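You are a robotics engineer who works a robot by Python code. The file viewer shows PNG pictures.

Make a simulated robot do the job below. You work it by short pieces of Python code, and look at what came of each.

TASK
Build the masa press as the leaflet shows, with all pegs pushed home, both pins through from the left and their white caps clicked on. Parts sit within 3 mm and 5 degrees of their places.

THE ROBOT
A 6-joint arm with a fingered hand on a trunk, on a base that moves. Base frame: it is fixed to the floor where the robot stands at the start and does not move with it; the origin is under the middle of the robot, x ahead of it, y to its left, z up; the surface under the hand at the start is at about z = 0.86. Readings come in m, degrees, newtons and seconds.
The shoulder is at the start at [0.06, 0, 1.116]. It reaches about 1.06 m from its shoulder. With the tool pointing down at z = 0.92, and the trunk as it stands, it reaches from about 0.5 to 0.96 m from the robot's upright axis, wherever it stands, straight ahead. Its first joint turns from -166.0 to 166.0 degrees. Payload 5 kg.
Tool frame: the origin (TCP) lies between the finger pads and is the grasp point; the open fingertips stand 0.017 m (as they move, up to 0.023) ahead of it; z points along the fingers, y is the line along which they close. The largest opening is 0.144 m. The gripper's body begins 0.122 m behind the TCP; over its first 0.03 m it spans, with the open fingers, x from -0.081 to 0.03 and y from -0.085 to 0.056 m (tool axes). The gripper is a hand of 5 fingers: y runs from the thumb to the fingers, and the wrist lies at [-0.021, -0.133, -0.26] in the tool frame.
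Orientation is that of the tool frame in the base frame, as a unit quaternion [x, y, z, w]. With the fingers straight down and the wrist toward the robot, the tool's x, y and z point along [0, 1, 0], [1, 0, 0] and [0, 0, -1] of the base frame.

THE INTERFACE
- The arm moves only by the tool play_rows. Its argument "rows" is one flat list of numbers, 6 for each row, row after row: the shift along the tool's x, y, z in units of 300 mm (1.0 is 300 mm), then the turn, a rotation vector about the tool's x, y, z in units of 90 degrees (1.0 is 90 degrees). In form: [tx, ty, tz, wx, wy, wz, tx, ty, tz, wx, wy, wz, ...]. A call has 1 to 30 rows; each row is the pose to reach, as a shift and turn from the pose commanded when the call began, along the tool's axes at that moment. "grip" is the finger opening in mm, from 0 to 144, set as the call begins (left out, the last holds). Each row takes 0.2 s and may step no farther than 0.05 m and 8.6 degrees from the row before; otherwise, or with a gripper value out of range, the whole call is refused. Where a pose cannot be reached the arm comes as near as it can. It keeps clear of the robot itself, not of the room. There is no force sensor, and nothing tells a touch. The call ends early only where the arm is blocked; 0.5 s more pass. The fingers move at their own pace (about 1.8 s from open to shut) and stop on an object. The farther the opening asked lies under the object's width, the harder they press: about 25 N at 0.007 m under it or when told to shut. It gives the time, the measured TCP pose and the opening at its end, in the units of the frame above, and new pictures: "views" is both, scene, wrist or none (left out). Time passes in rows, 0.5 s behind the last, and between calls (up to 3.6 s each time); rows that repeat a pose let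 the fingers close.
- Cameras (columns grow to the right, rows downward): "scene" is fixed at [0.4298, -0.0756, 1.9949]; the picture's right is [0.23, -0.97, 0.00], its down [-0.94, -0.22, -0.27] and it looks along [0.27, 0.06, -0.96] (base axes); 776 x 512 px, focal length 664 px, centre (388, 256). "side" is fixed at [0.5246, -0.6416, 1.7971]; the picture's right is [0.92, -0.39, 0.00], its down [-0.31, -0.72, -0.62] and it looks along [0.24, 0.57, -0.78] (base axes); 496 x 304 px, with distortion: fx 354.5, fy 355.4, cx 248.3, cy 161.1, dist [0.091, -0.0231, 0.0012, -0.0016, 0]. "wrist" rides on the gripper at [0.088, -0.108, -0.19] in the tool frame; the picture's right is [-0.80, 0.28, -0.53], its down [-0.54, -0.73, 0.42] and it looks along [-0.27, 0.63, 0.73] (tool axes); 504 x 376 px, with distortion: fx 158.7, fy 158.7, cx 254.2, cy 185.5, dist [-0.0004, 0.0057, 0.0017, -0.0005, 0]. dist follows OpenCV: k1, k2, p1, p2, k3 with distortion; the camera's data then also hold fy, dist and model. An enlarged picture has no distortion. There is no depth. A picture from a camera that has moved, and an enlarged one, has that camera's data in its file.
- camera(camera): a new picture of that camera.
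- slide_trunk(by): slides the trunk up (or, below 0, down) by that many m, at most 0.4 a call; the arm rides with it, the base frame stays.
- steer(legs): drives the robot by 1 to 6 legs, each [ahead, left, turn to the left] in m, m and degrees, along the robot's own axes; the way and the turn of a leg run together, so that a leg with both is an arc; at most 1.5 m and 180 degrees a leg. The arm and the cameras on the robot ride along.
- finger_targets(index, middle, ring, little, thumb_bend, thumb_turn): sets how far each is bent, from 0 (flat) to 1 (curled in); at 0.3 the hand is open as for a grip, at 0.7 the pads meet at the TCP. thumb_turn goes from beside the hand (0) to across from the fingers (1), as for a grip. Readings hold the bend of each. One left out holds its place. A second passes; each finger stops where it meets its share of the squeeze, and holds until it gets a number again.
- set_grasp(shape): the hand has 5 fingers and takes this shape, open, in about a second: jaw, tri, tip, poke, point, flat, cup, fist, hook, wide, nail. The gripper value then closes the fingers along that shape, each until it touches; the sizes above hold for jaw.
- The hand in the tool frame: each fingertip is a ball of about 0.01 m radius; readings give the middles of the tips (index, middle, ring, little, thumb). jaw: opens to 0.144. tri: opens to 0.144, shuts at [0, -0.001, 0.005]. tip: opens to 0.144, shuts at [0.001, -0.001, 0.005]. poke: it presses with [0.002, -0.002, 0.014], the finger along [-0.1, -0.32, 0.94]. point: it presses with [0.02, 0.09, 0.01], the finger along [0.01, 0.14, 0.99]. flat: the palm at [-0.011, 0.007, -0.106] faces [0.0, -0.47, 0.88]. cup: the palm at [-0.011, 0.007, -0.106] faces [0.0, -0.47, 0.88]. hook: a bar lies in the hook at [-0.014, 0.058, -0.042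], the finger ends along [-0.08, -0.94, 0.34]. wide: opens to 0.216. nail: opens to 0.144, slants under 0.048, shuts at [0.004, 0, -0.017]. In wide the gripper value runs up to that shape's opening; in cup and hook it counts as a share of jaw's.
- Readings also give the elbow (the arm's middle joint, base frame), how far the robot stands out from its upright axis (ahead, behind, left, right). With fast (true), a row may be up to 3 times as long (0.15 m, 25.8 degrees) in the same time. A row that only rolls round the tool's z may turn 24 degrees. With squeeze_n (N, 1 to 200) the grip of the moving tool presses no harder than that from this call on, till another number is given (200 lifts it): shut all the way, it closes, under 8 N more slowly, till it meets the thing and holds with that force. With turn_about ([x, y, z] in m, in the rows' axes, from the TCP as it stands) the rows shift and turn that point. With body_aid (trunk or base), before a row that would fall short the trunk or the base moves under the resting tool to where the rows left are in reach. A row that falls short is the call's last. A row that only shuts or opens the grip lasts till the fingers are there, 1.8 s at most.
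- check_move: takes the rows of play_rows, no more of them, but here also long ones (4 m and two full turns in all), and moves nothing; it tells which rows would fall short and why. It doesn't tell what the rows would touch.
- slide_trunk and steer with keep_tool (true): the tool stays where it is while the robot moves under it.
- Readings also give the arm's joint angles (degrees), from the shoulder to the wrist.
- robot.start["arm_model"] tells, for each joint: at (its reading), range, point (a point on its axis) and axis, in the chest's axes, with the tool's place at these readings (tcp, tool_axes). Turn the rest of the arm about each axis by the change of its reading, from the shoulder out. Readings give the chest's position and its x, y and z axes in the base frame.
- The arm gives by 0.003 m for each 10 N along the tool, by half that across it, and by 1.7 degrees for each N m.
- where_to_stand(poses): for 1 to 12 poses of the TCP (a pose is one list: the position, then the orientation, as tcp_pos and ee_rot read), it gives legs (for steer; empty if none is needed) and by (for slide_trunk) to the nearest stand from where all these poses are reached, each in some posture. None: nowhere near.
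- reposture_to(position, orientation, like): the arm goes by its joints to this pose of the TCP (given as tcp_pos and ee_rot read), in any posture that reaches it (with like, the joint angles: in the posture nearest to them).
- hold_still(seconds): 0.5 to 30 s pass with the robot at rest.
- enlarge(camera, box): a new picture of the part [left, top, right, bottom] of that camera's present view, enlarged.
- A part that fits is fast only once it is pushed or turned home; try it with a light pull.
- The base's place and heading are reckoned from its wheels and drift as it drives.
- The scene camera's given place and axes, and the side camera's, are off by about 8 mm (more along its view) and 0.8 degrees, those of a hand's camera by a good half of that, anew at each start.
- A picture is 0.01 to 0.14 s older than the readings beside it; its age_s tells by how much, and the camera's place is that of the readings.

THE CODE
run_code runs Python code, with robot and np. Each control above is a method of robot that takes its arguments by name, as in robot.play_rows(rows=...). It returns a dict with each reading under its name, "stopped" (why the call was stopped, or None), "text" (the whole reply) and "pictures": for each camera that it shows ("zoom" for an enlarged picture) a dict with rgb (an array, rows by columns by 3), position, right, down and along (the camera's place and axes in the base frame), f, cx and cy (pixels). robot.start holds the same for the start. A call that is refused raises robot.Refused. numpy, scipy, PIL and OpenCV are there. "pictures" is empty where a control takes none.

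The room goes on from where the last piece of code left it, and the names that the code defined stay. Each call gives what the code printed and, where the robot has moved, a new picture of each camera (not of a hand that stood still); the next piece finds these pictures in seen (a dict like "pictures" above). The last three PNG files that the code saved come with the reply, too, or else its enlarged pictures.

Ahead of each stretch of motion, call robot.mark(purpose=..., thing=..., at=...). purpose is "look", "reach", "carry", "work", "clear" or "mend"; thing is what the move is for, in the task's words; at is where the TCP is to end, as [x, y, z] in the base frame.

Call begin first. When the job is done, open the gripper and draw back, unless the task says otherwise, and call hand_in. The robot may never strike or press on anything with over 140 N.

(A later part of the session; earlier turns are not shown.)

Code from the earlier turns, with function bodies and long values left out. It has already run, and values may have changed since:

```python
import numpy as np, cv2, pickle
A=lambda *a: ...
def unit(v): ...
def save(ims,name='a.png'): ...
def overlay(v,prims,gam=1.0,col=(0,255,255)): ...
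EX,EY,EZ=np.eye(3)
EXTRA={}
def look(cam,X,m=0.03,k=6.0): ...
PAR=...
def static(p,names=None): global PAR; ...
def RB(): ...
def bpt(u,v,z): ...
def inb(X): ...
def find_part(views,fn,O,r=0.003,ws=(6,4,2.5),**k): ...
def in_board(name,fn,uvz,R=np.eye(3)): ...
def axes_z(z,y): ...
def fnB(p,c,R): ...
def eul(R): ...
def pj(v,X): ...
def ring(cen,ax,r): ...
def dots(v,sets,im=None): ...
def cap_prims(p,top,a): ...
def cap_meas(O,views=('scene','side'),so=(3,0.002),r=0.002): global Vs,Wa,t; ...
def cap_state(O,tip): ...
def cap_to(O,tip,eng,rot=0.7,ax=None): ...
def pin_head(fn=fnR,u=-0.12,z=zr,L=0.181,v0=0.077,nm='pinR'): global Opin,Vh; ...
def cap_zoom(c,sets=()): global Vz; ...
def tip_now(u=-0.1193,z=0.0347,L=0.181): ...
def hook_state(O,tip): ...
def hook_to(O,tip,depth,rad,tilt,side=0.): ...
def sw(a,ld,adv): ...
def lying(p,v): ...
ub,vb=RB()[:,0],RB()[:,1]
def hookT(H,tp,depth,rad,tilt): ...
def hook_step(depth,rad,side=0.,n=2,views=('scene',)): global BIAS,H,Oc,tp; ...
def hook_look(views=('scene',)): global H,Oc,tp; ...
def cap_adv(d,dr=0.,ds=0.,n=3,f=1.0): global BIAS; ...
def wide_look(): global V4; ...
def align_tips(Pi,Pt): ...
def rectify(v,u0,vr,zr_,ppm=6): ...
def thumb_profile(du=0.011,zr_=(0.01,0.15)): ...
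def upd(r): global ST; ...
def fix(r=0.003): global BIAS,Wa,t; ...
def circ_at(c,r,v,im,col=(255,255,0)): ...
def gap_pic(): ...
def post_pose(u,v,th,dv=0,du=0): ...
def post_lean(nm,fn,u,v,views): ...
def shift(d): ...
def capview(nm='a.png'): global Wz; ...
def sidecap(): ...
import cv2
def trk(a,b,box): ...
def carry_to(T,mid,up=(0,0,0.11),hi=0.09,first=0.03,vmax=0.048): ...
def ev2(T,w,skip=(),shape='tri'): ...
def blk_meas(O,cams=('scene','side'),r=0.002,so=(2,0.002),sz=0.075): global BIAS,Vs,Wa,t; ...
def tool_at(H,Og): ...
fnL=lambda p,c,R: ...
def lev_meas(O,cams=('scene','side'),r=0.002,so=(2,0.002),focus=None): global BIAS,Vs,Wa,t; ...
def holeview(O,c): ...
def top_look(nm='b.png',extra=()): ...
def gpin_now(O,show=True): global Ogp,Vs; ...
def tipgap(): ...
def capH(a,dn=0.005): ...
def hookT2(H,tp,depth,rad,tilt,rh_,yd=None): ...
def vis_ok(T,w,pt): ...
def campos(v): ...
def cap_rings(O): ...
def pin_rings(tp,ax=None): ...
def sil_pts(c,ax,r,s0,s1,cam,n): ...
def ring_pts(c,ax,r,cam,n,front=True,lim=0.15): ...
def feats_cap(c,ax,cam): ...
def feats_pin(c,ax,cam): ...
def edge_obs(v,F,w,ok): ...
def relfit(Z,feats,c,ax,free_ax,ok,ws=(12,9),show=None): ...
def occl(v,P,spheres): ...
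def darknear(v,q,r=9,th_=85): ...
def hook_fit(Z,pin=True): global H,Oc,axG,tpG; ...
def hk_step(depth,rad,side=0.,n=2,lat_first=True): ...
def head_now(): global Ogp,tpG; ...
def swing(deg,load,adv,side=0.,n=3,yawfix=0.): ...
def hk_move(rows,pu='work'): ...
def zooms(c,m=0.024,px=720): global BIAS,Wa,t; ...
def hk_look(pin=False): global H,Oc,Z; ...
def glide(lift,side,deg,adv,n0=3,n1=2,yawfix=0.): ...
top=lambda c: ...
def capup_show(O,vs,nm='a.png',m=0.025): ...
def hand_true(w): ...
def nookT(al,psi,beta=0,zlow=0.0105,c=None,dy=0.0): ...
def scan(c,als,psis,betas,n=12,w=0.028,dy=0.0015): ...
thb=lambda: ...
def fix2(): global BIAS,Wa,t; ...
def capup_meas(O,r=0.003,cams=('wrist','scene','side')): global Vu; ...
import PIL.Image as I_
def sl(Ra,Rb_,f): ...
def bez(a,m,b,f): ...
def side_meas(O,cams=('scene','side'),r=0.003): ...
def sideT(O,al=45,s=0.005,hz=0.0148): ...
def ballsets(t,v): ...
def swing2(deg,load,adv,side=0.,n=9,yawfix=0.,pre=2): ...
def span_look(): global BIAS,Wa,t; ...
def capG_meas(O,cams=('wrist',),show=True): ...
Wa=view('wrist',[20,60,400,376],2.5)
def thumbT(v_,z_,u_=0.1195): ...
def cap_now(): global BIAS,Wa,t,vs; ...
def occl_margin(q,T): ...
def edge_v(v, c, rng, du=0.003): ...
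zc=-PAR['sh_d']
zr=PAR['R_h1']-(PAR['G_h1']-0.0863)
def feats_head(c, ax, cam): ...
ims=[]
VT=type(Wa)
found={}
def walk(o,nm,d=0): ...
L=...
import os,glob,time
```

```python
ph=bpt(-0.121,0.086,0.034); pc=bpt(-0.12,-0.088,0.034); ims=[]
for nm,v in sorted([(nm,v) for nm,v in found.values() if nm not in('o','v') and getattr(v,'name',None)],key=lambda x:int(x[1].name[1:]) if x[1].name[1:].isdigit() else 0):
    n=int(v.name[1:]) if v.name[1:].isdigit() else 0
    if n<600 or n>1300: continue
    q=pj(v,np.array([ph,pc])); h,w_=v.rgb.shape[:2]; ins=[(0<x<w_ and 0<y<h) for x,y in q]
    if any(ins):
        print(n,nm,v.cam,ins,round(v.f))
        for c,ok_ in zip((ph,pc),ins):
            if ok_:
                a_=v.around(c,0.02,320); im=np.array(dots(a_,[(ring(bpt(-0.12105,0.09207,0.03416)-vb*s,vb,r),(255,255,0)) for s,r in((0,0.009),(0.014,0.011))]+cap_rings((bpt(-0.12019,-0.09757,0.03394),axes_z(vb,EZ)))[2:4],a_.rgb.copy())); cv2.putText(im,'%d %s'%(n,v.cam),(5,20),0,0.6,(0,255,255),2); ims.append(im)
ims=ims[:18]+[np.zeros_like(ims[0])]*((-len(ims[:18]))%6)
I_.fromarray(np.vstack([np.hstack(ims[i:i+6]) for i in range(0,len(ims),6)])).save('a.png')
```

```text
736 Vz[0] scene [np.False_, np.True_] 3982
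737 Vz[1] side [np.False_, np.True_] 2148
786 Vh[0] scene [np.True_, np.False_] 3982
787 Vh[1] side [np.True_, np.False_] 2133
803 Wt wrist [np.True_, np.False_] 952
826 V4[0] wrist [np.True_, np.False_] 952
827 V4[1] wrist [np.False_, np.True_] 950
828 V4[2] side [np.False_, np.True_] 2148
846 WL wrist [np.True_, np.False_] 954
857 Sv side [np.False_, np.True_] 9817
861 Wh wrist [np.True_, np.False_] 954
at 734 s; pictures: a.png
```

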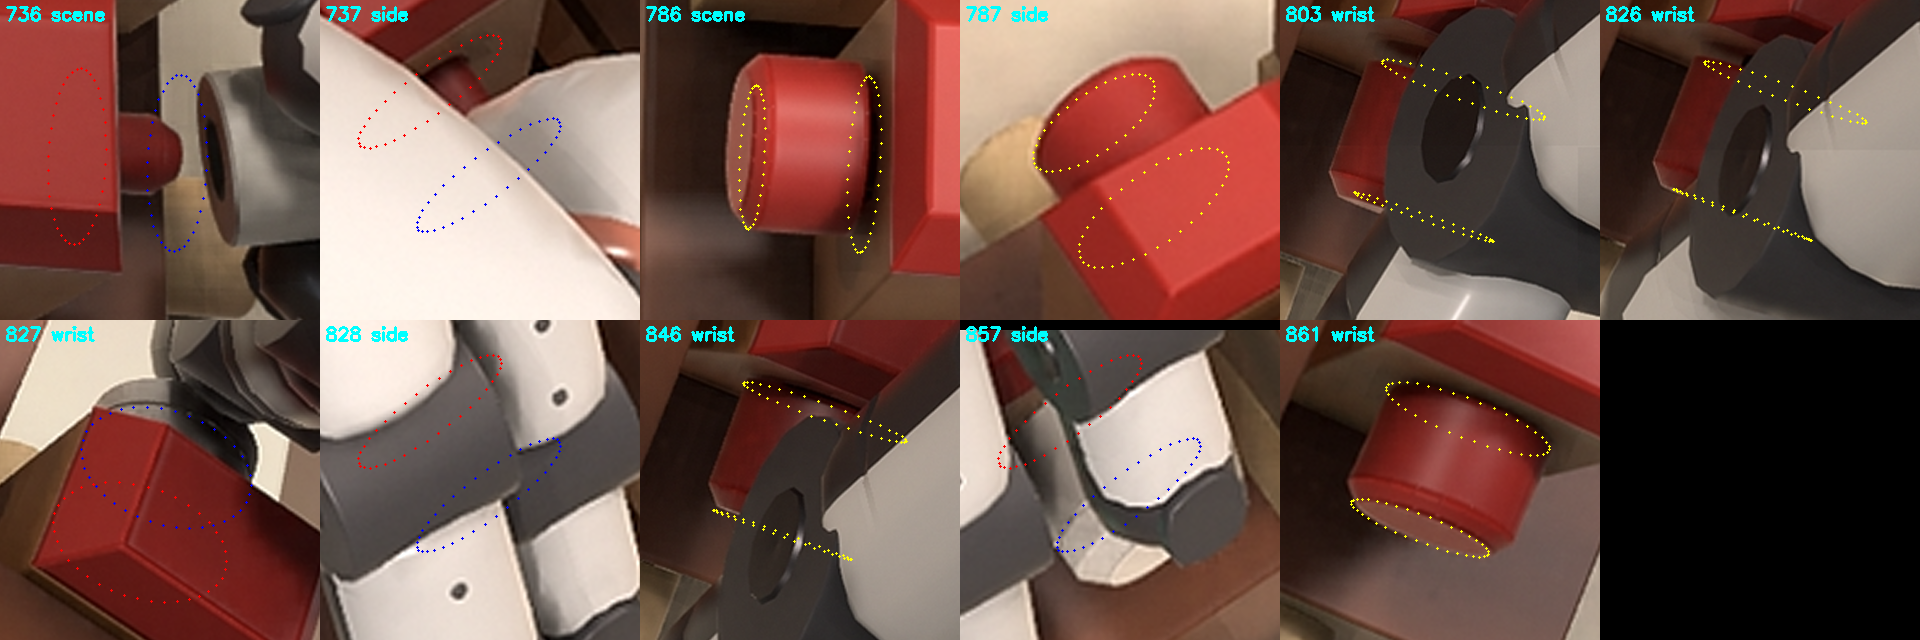

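```python
cU=bpt(0.1378,-0.0848,0)
v=Vu[1].around(cU+EZ*0.018,0.012,640); g=np.clip((v.rgb/255.)**1.0*255,0,255).astype(np.uint8)
im1=np.array(dots(v,[(ring(cU+EZ*z,EZ,0.00515),c) for z,c in((0.020,(255,0,255)),(0.010,(0,255,0)),(0.008,(255,0,0)),(0.006,(0,0,255)))],g))
# lever and block
Ol=(bpt(*EXTRA['levB'].__defaults__[1]),RB()@EXTRA['levB'].__defaults__[2]); Ob=(bpt(*EXTRA['blkB'].__defaults__[1]),RB()@EXTRA['blkB'].__defaults__[2])
ends=[Ol[0]+Ol[1]@A(x,0,-0.014) for x in(-0.2,0.125)]; Vl=[look(k,ends,0.04,k=5) for k in('scene','side')]
Ol=find_part(Vl,fnL,Ol,r=0.002,ws=(8,5,3,2.5),so=(2,0.002),names=['base','dpB'],piv=Ol[0]); in_board('levB',fnL,inb(Ol[0]),RB().T@Ol[1])
print('lever centre',(inb(Ol[0])*1e3).round(1),'hole',(inb(Ol[0]+Ol[1]@A(PAR['lo_u'],0,-PAR['lo_d']))*1e3).round(1),'handle end',(inb(Ol[0]+Ol[1]@A(-0.205,0,-PAR['lo_d']))*1e3).round(1),eul(RB().T@Ol[1]))
Vb=[look(k,Ob[0],0.085,k=6) for k in('scene','side')]
Ob=find_part(Vb,fnB,Ob,r=0.001,ws=(4,3,2.5),so=(1,0.001),names=['base','dpB','levB'],piv=Ob[0]); print('block',(inb(Ob[0])*1e3).round(1),eul(RB().T@Ob[1]))
save([im1]+[overlay(x.around(bpt(-0.03,0,0.07),0.18,640),static(PAR),0.8) for x in Vl],'a.png')
```

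```text
fit [('scene', 450, 0.47), ('side', 345, 0.29)]
part d: deg [ 0.1  -0.03 -0.86] mm [ 0.2 -1.7 -0.5] sd [0.22 0.06 0.02] [0.05 0.05 0.11]
lever centre [ 14.4  -0.7 100. ] hole [120.2  -1.9  86.2] handle end [-190.6    1.6   85.9] [-0.64 -0.05  0.15]
fit [('scene', 105, 0.35), ('side', 162, 0.22)]
part d: deg [ 0.21  0.36 -0.1 ] mm [-0.1 -0.1  0. ] sd [0.26 0.28 0.06] [0.1  0.06 0.22]
block [-1.  -0.3 71.8] [-0.03  0.43  0.15]
at 734 s; pictures: a.png
```

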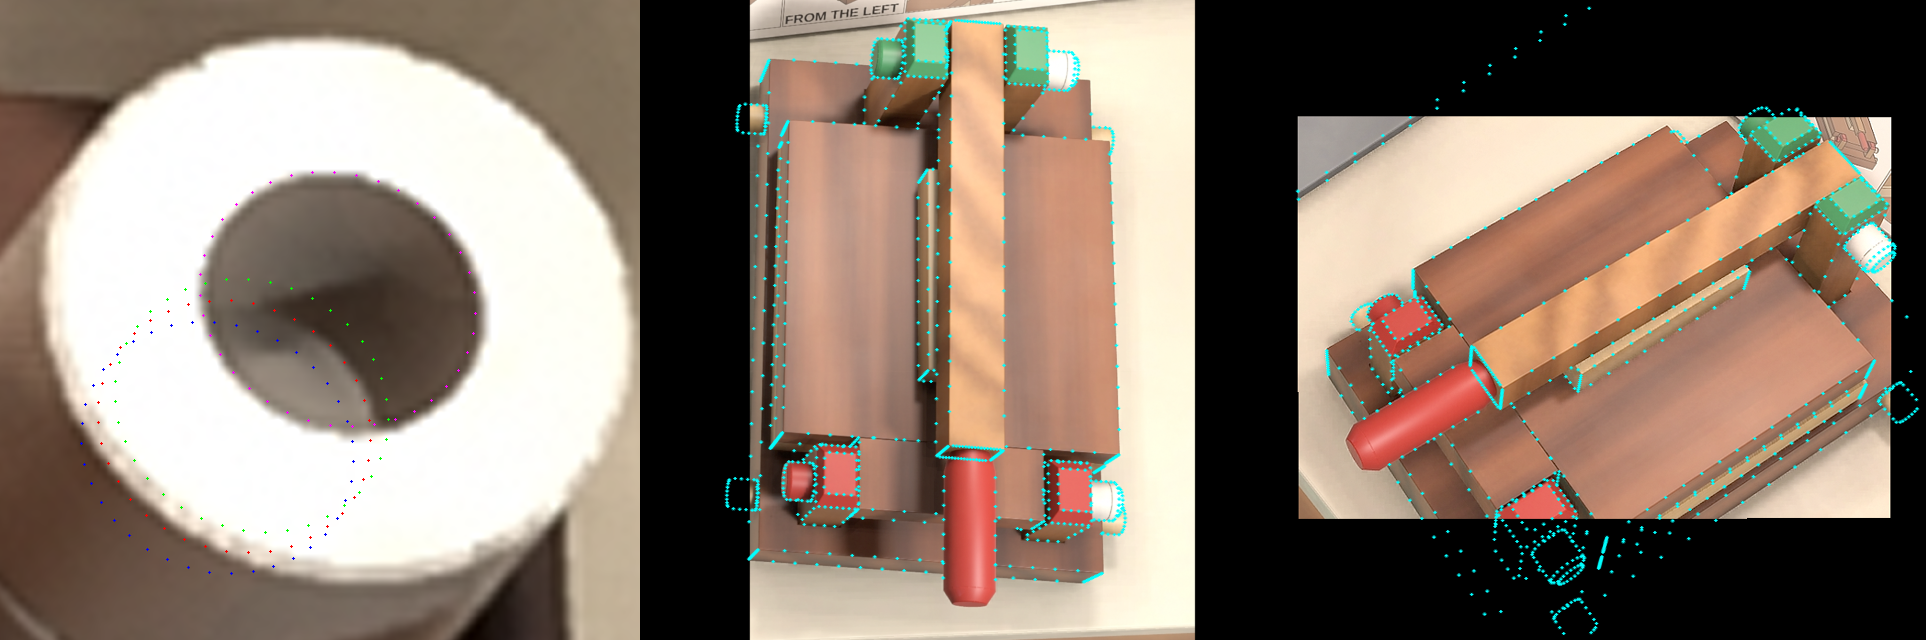

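```python
ims=[]
for u in(-0.12,0.12):
    c=bpt(u,0.108,zc); v=look('scene',c,0.02,k=6).around(c,0.014,900)
    g=(255*(np.clip(v.rgb/255.,0,1))**0.7).astype(np.uint8)
    line=lambda v_,z:np.array([bpt(u+d,v_,z) for d in np.arange(-0.016,0.016,0.001)])
    sets=[(ring(bpt(u,0.116,zc),vb,0.008),(255,0,0)),(ring(bpt(u,0.100,zc),vb,0.009),(0,255,255)),(line(0.1,0),(0,255,0)),(line(0.1,-PAR['b_H']),(0,255,0))]
    ims.append(dots(v,sets,g))
save(ims,'a.png')
```

```text
at 734 s; pictures: a.png
```

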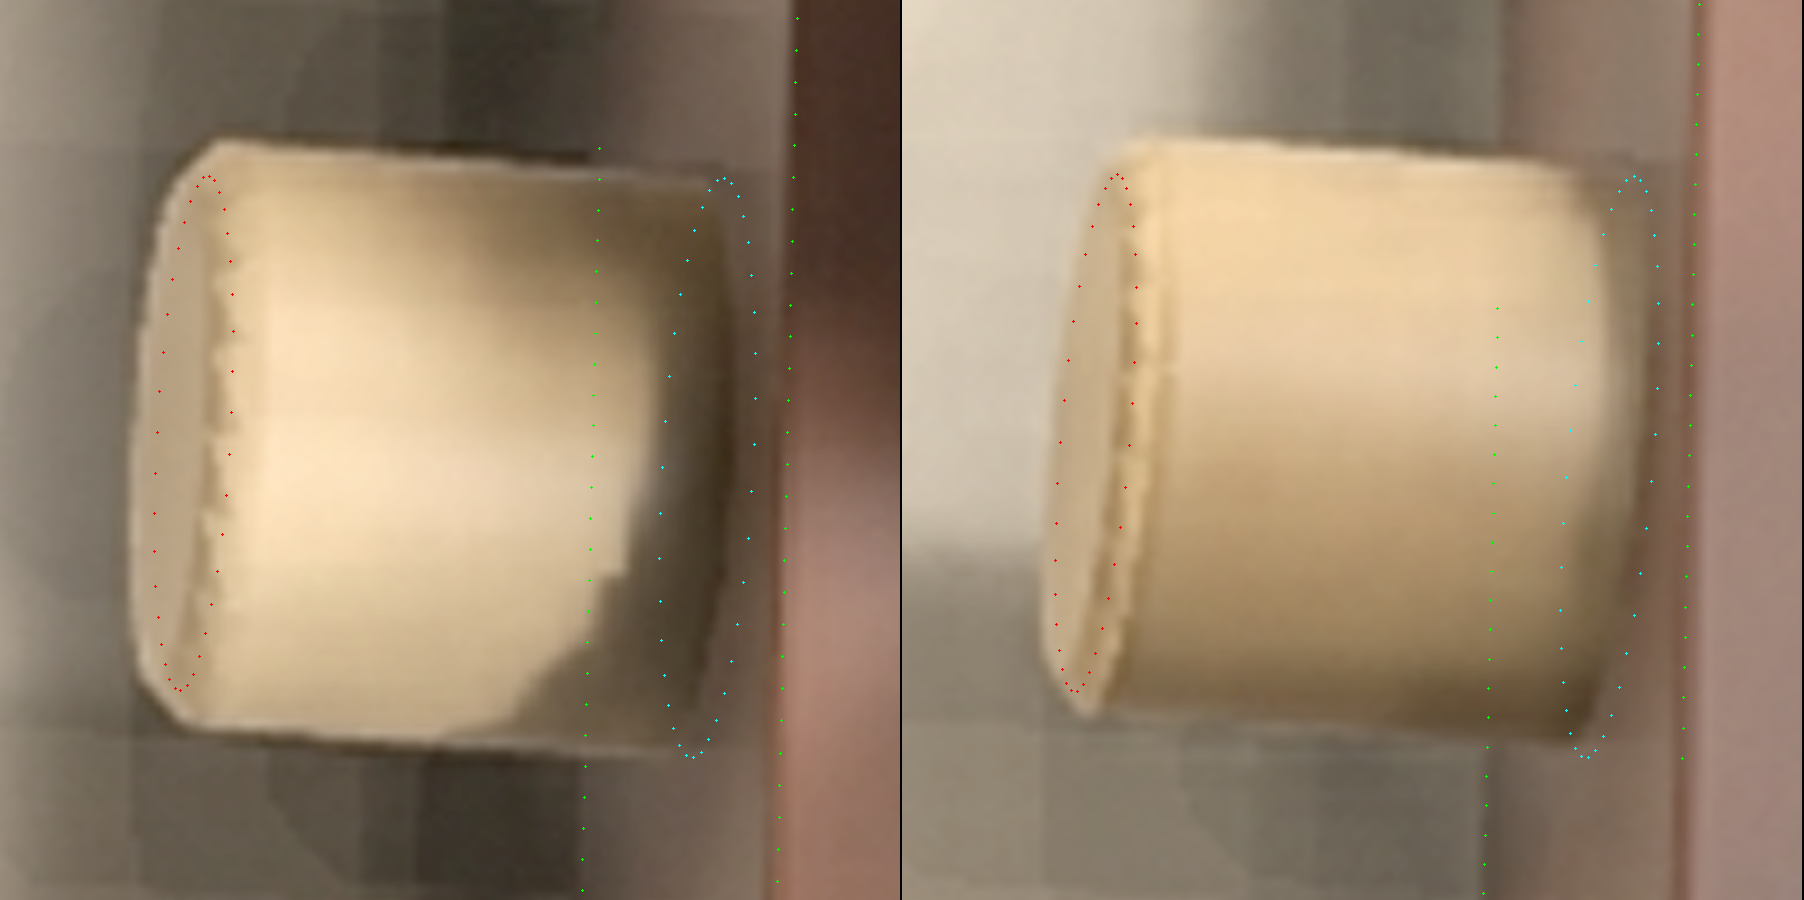

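Request:
hand_in()

```text
Handed in.
```

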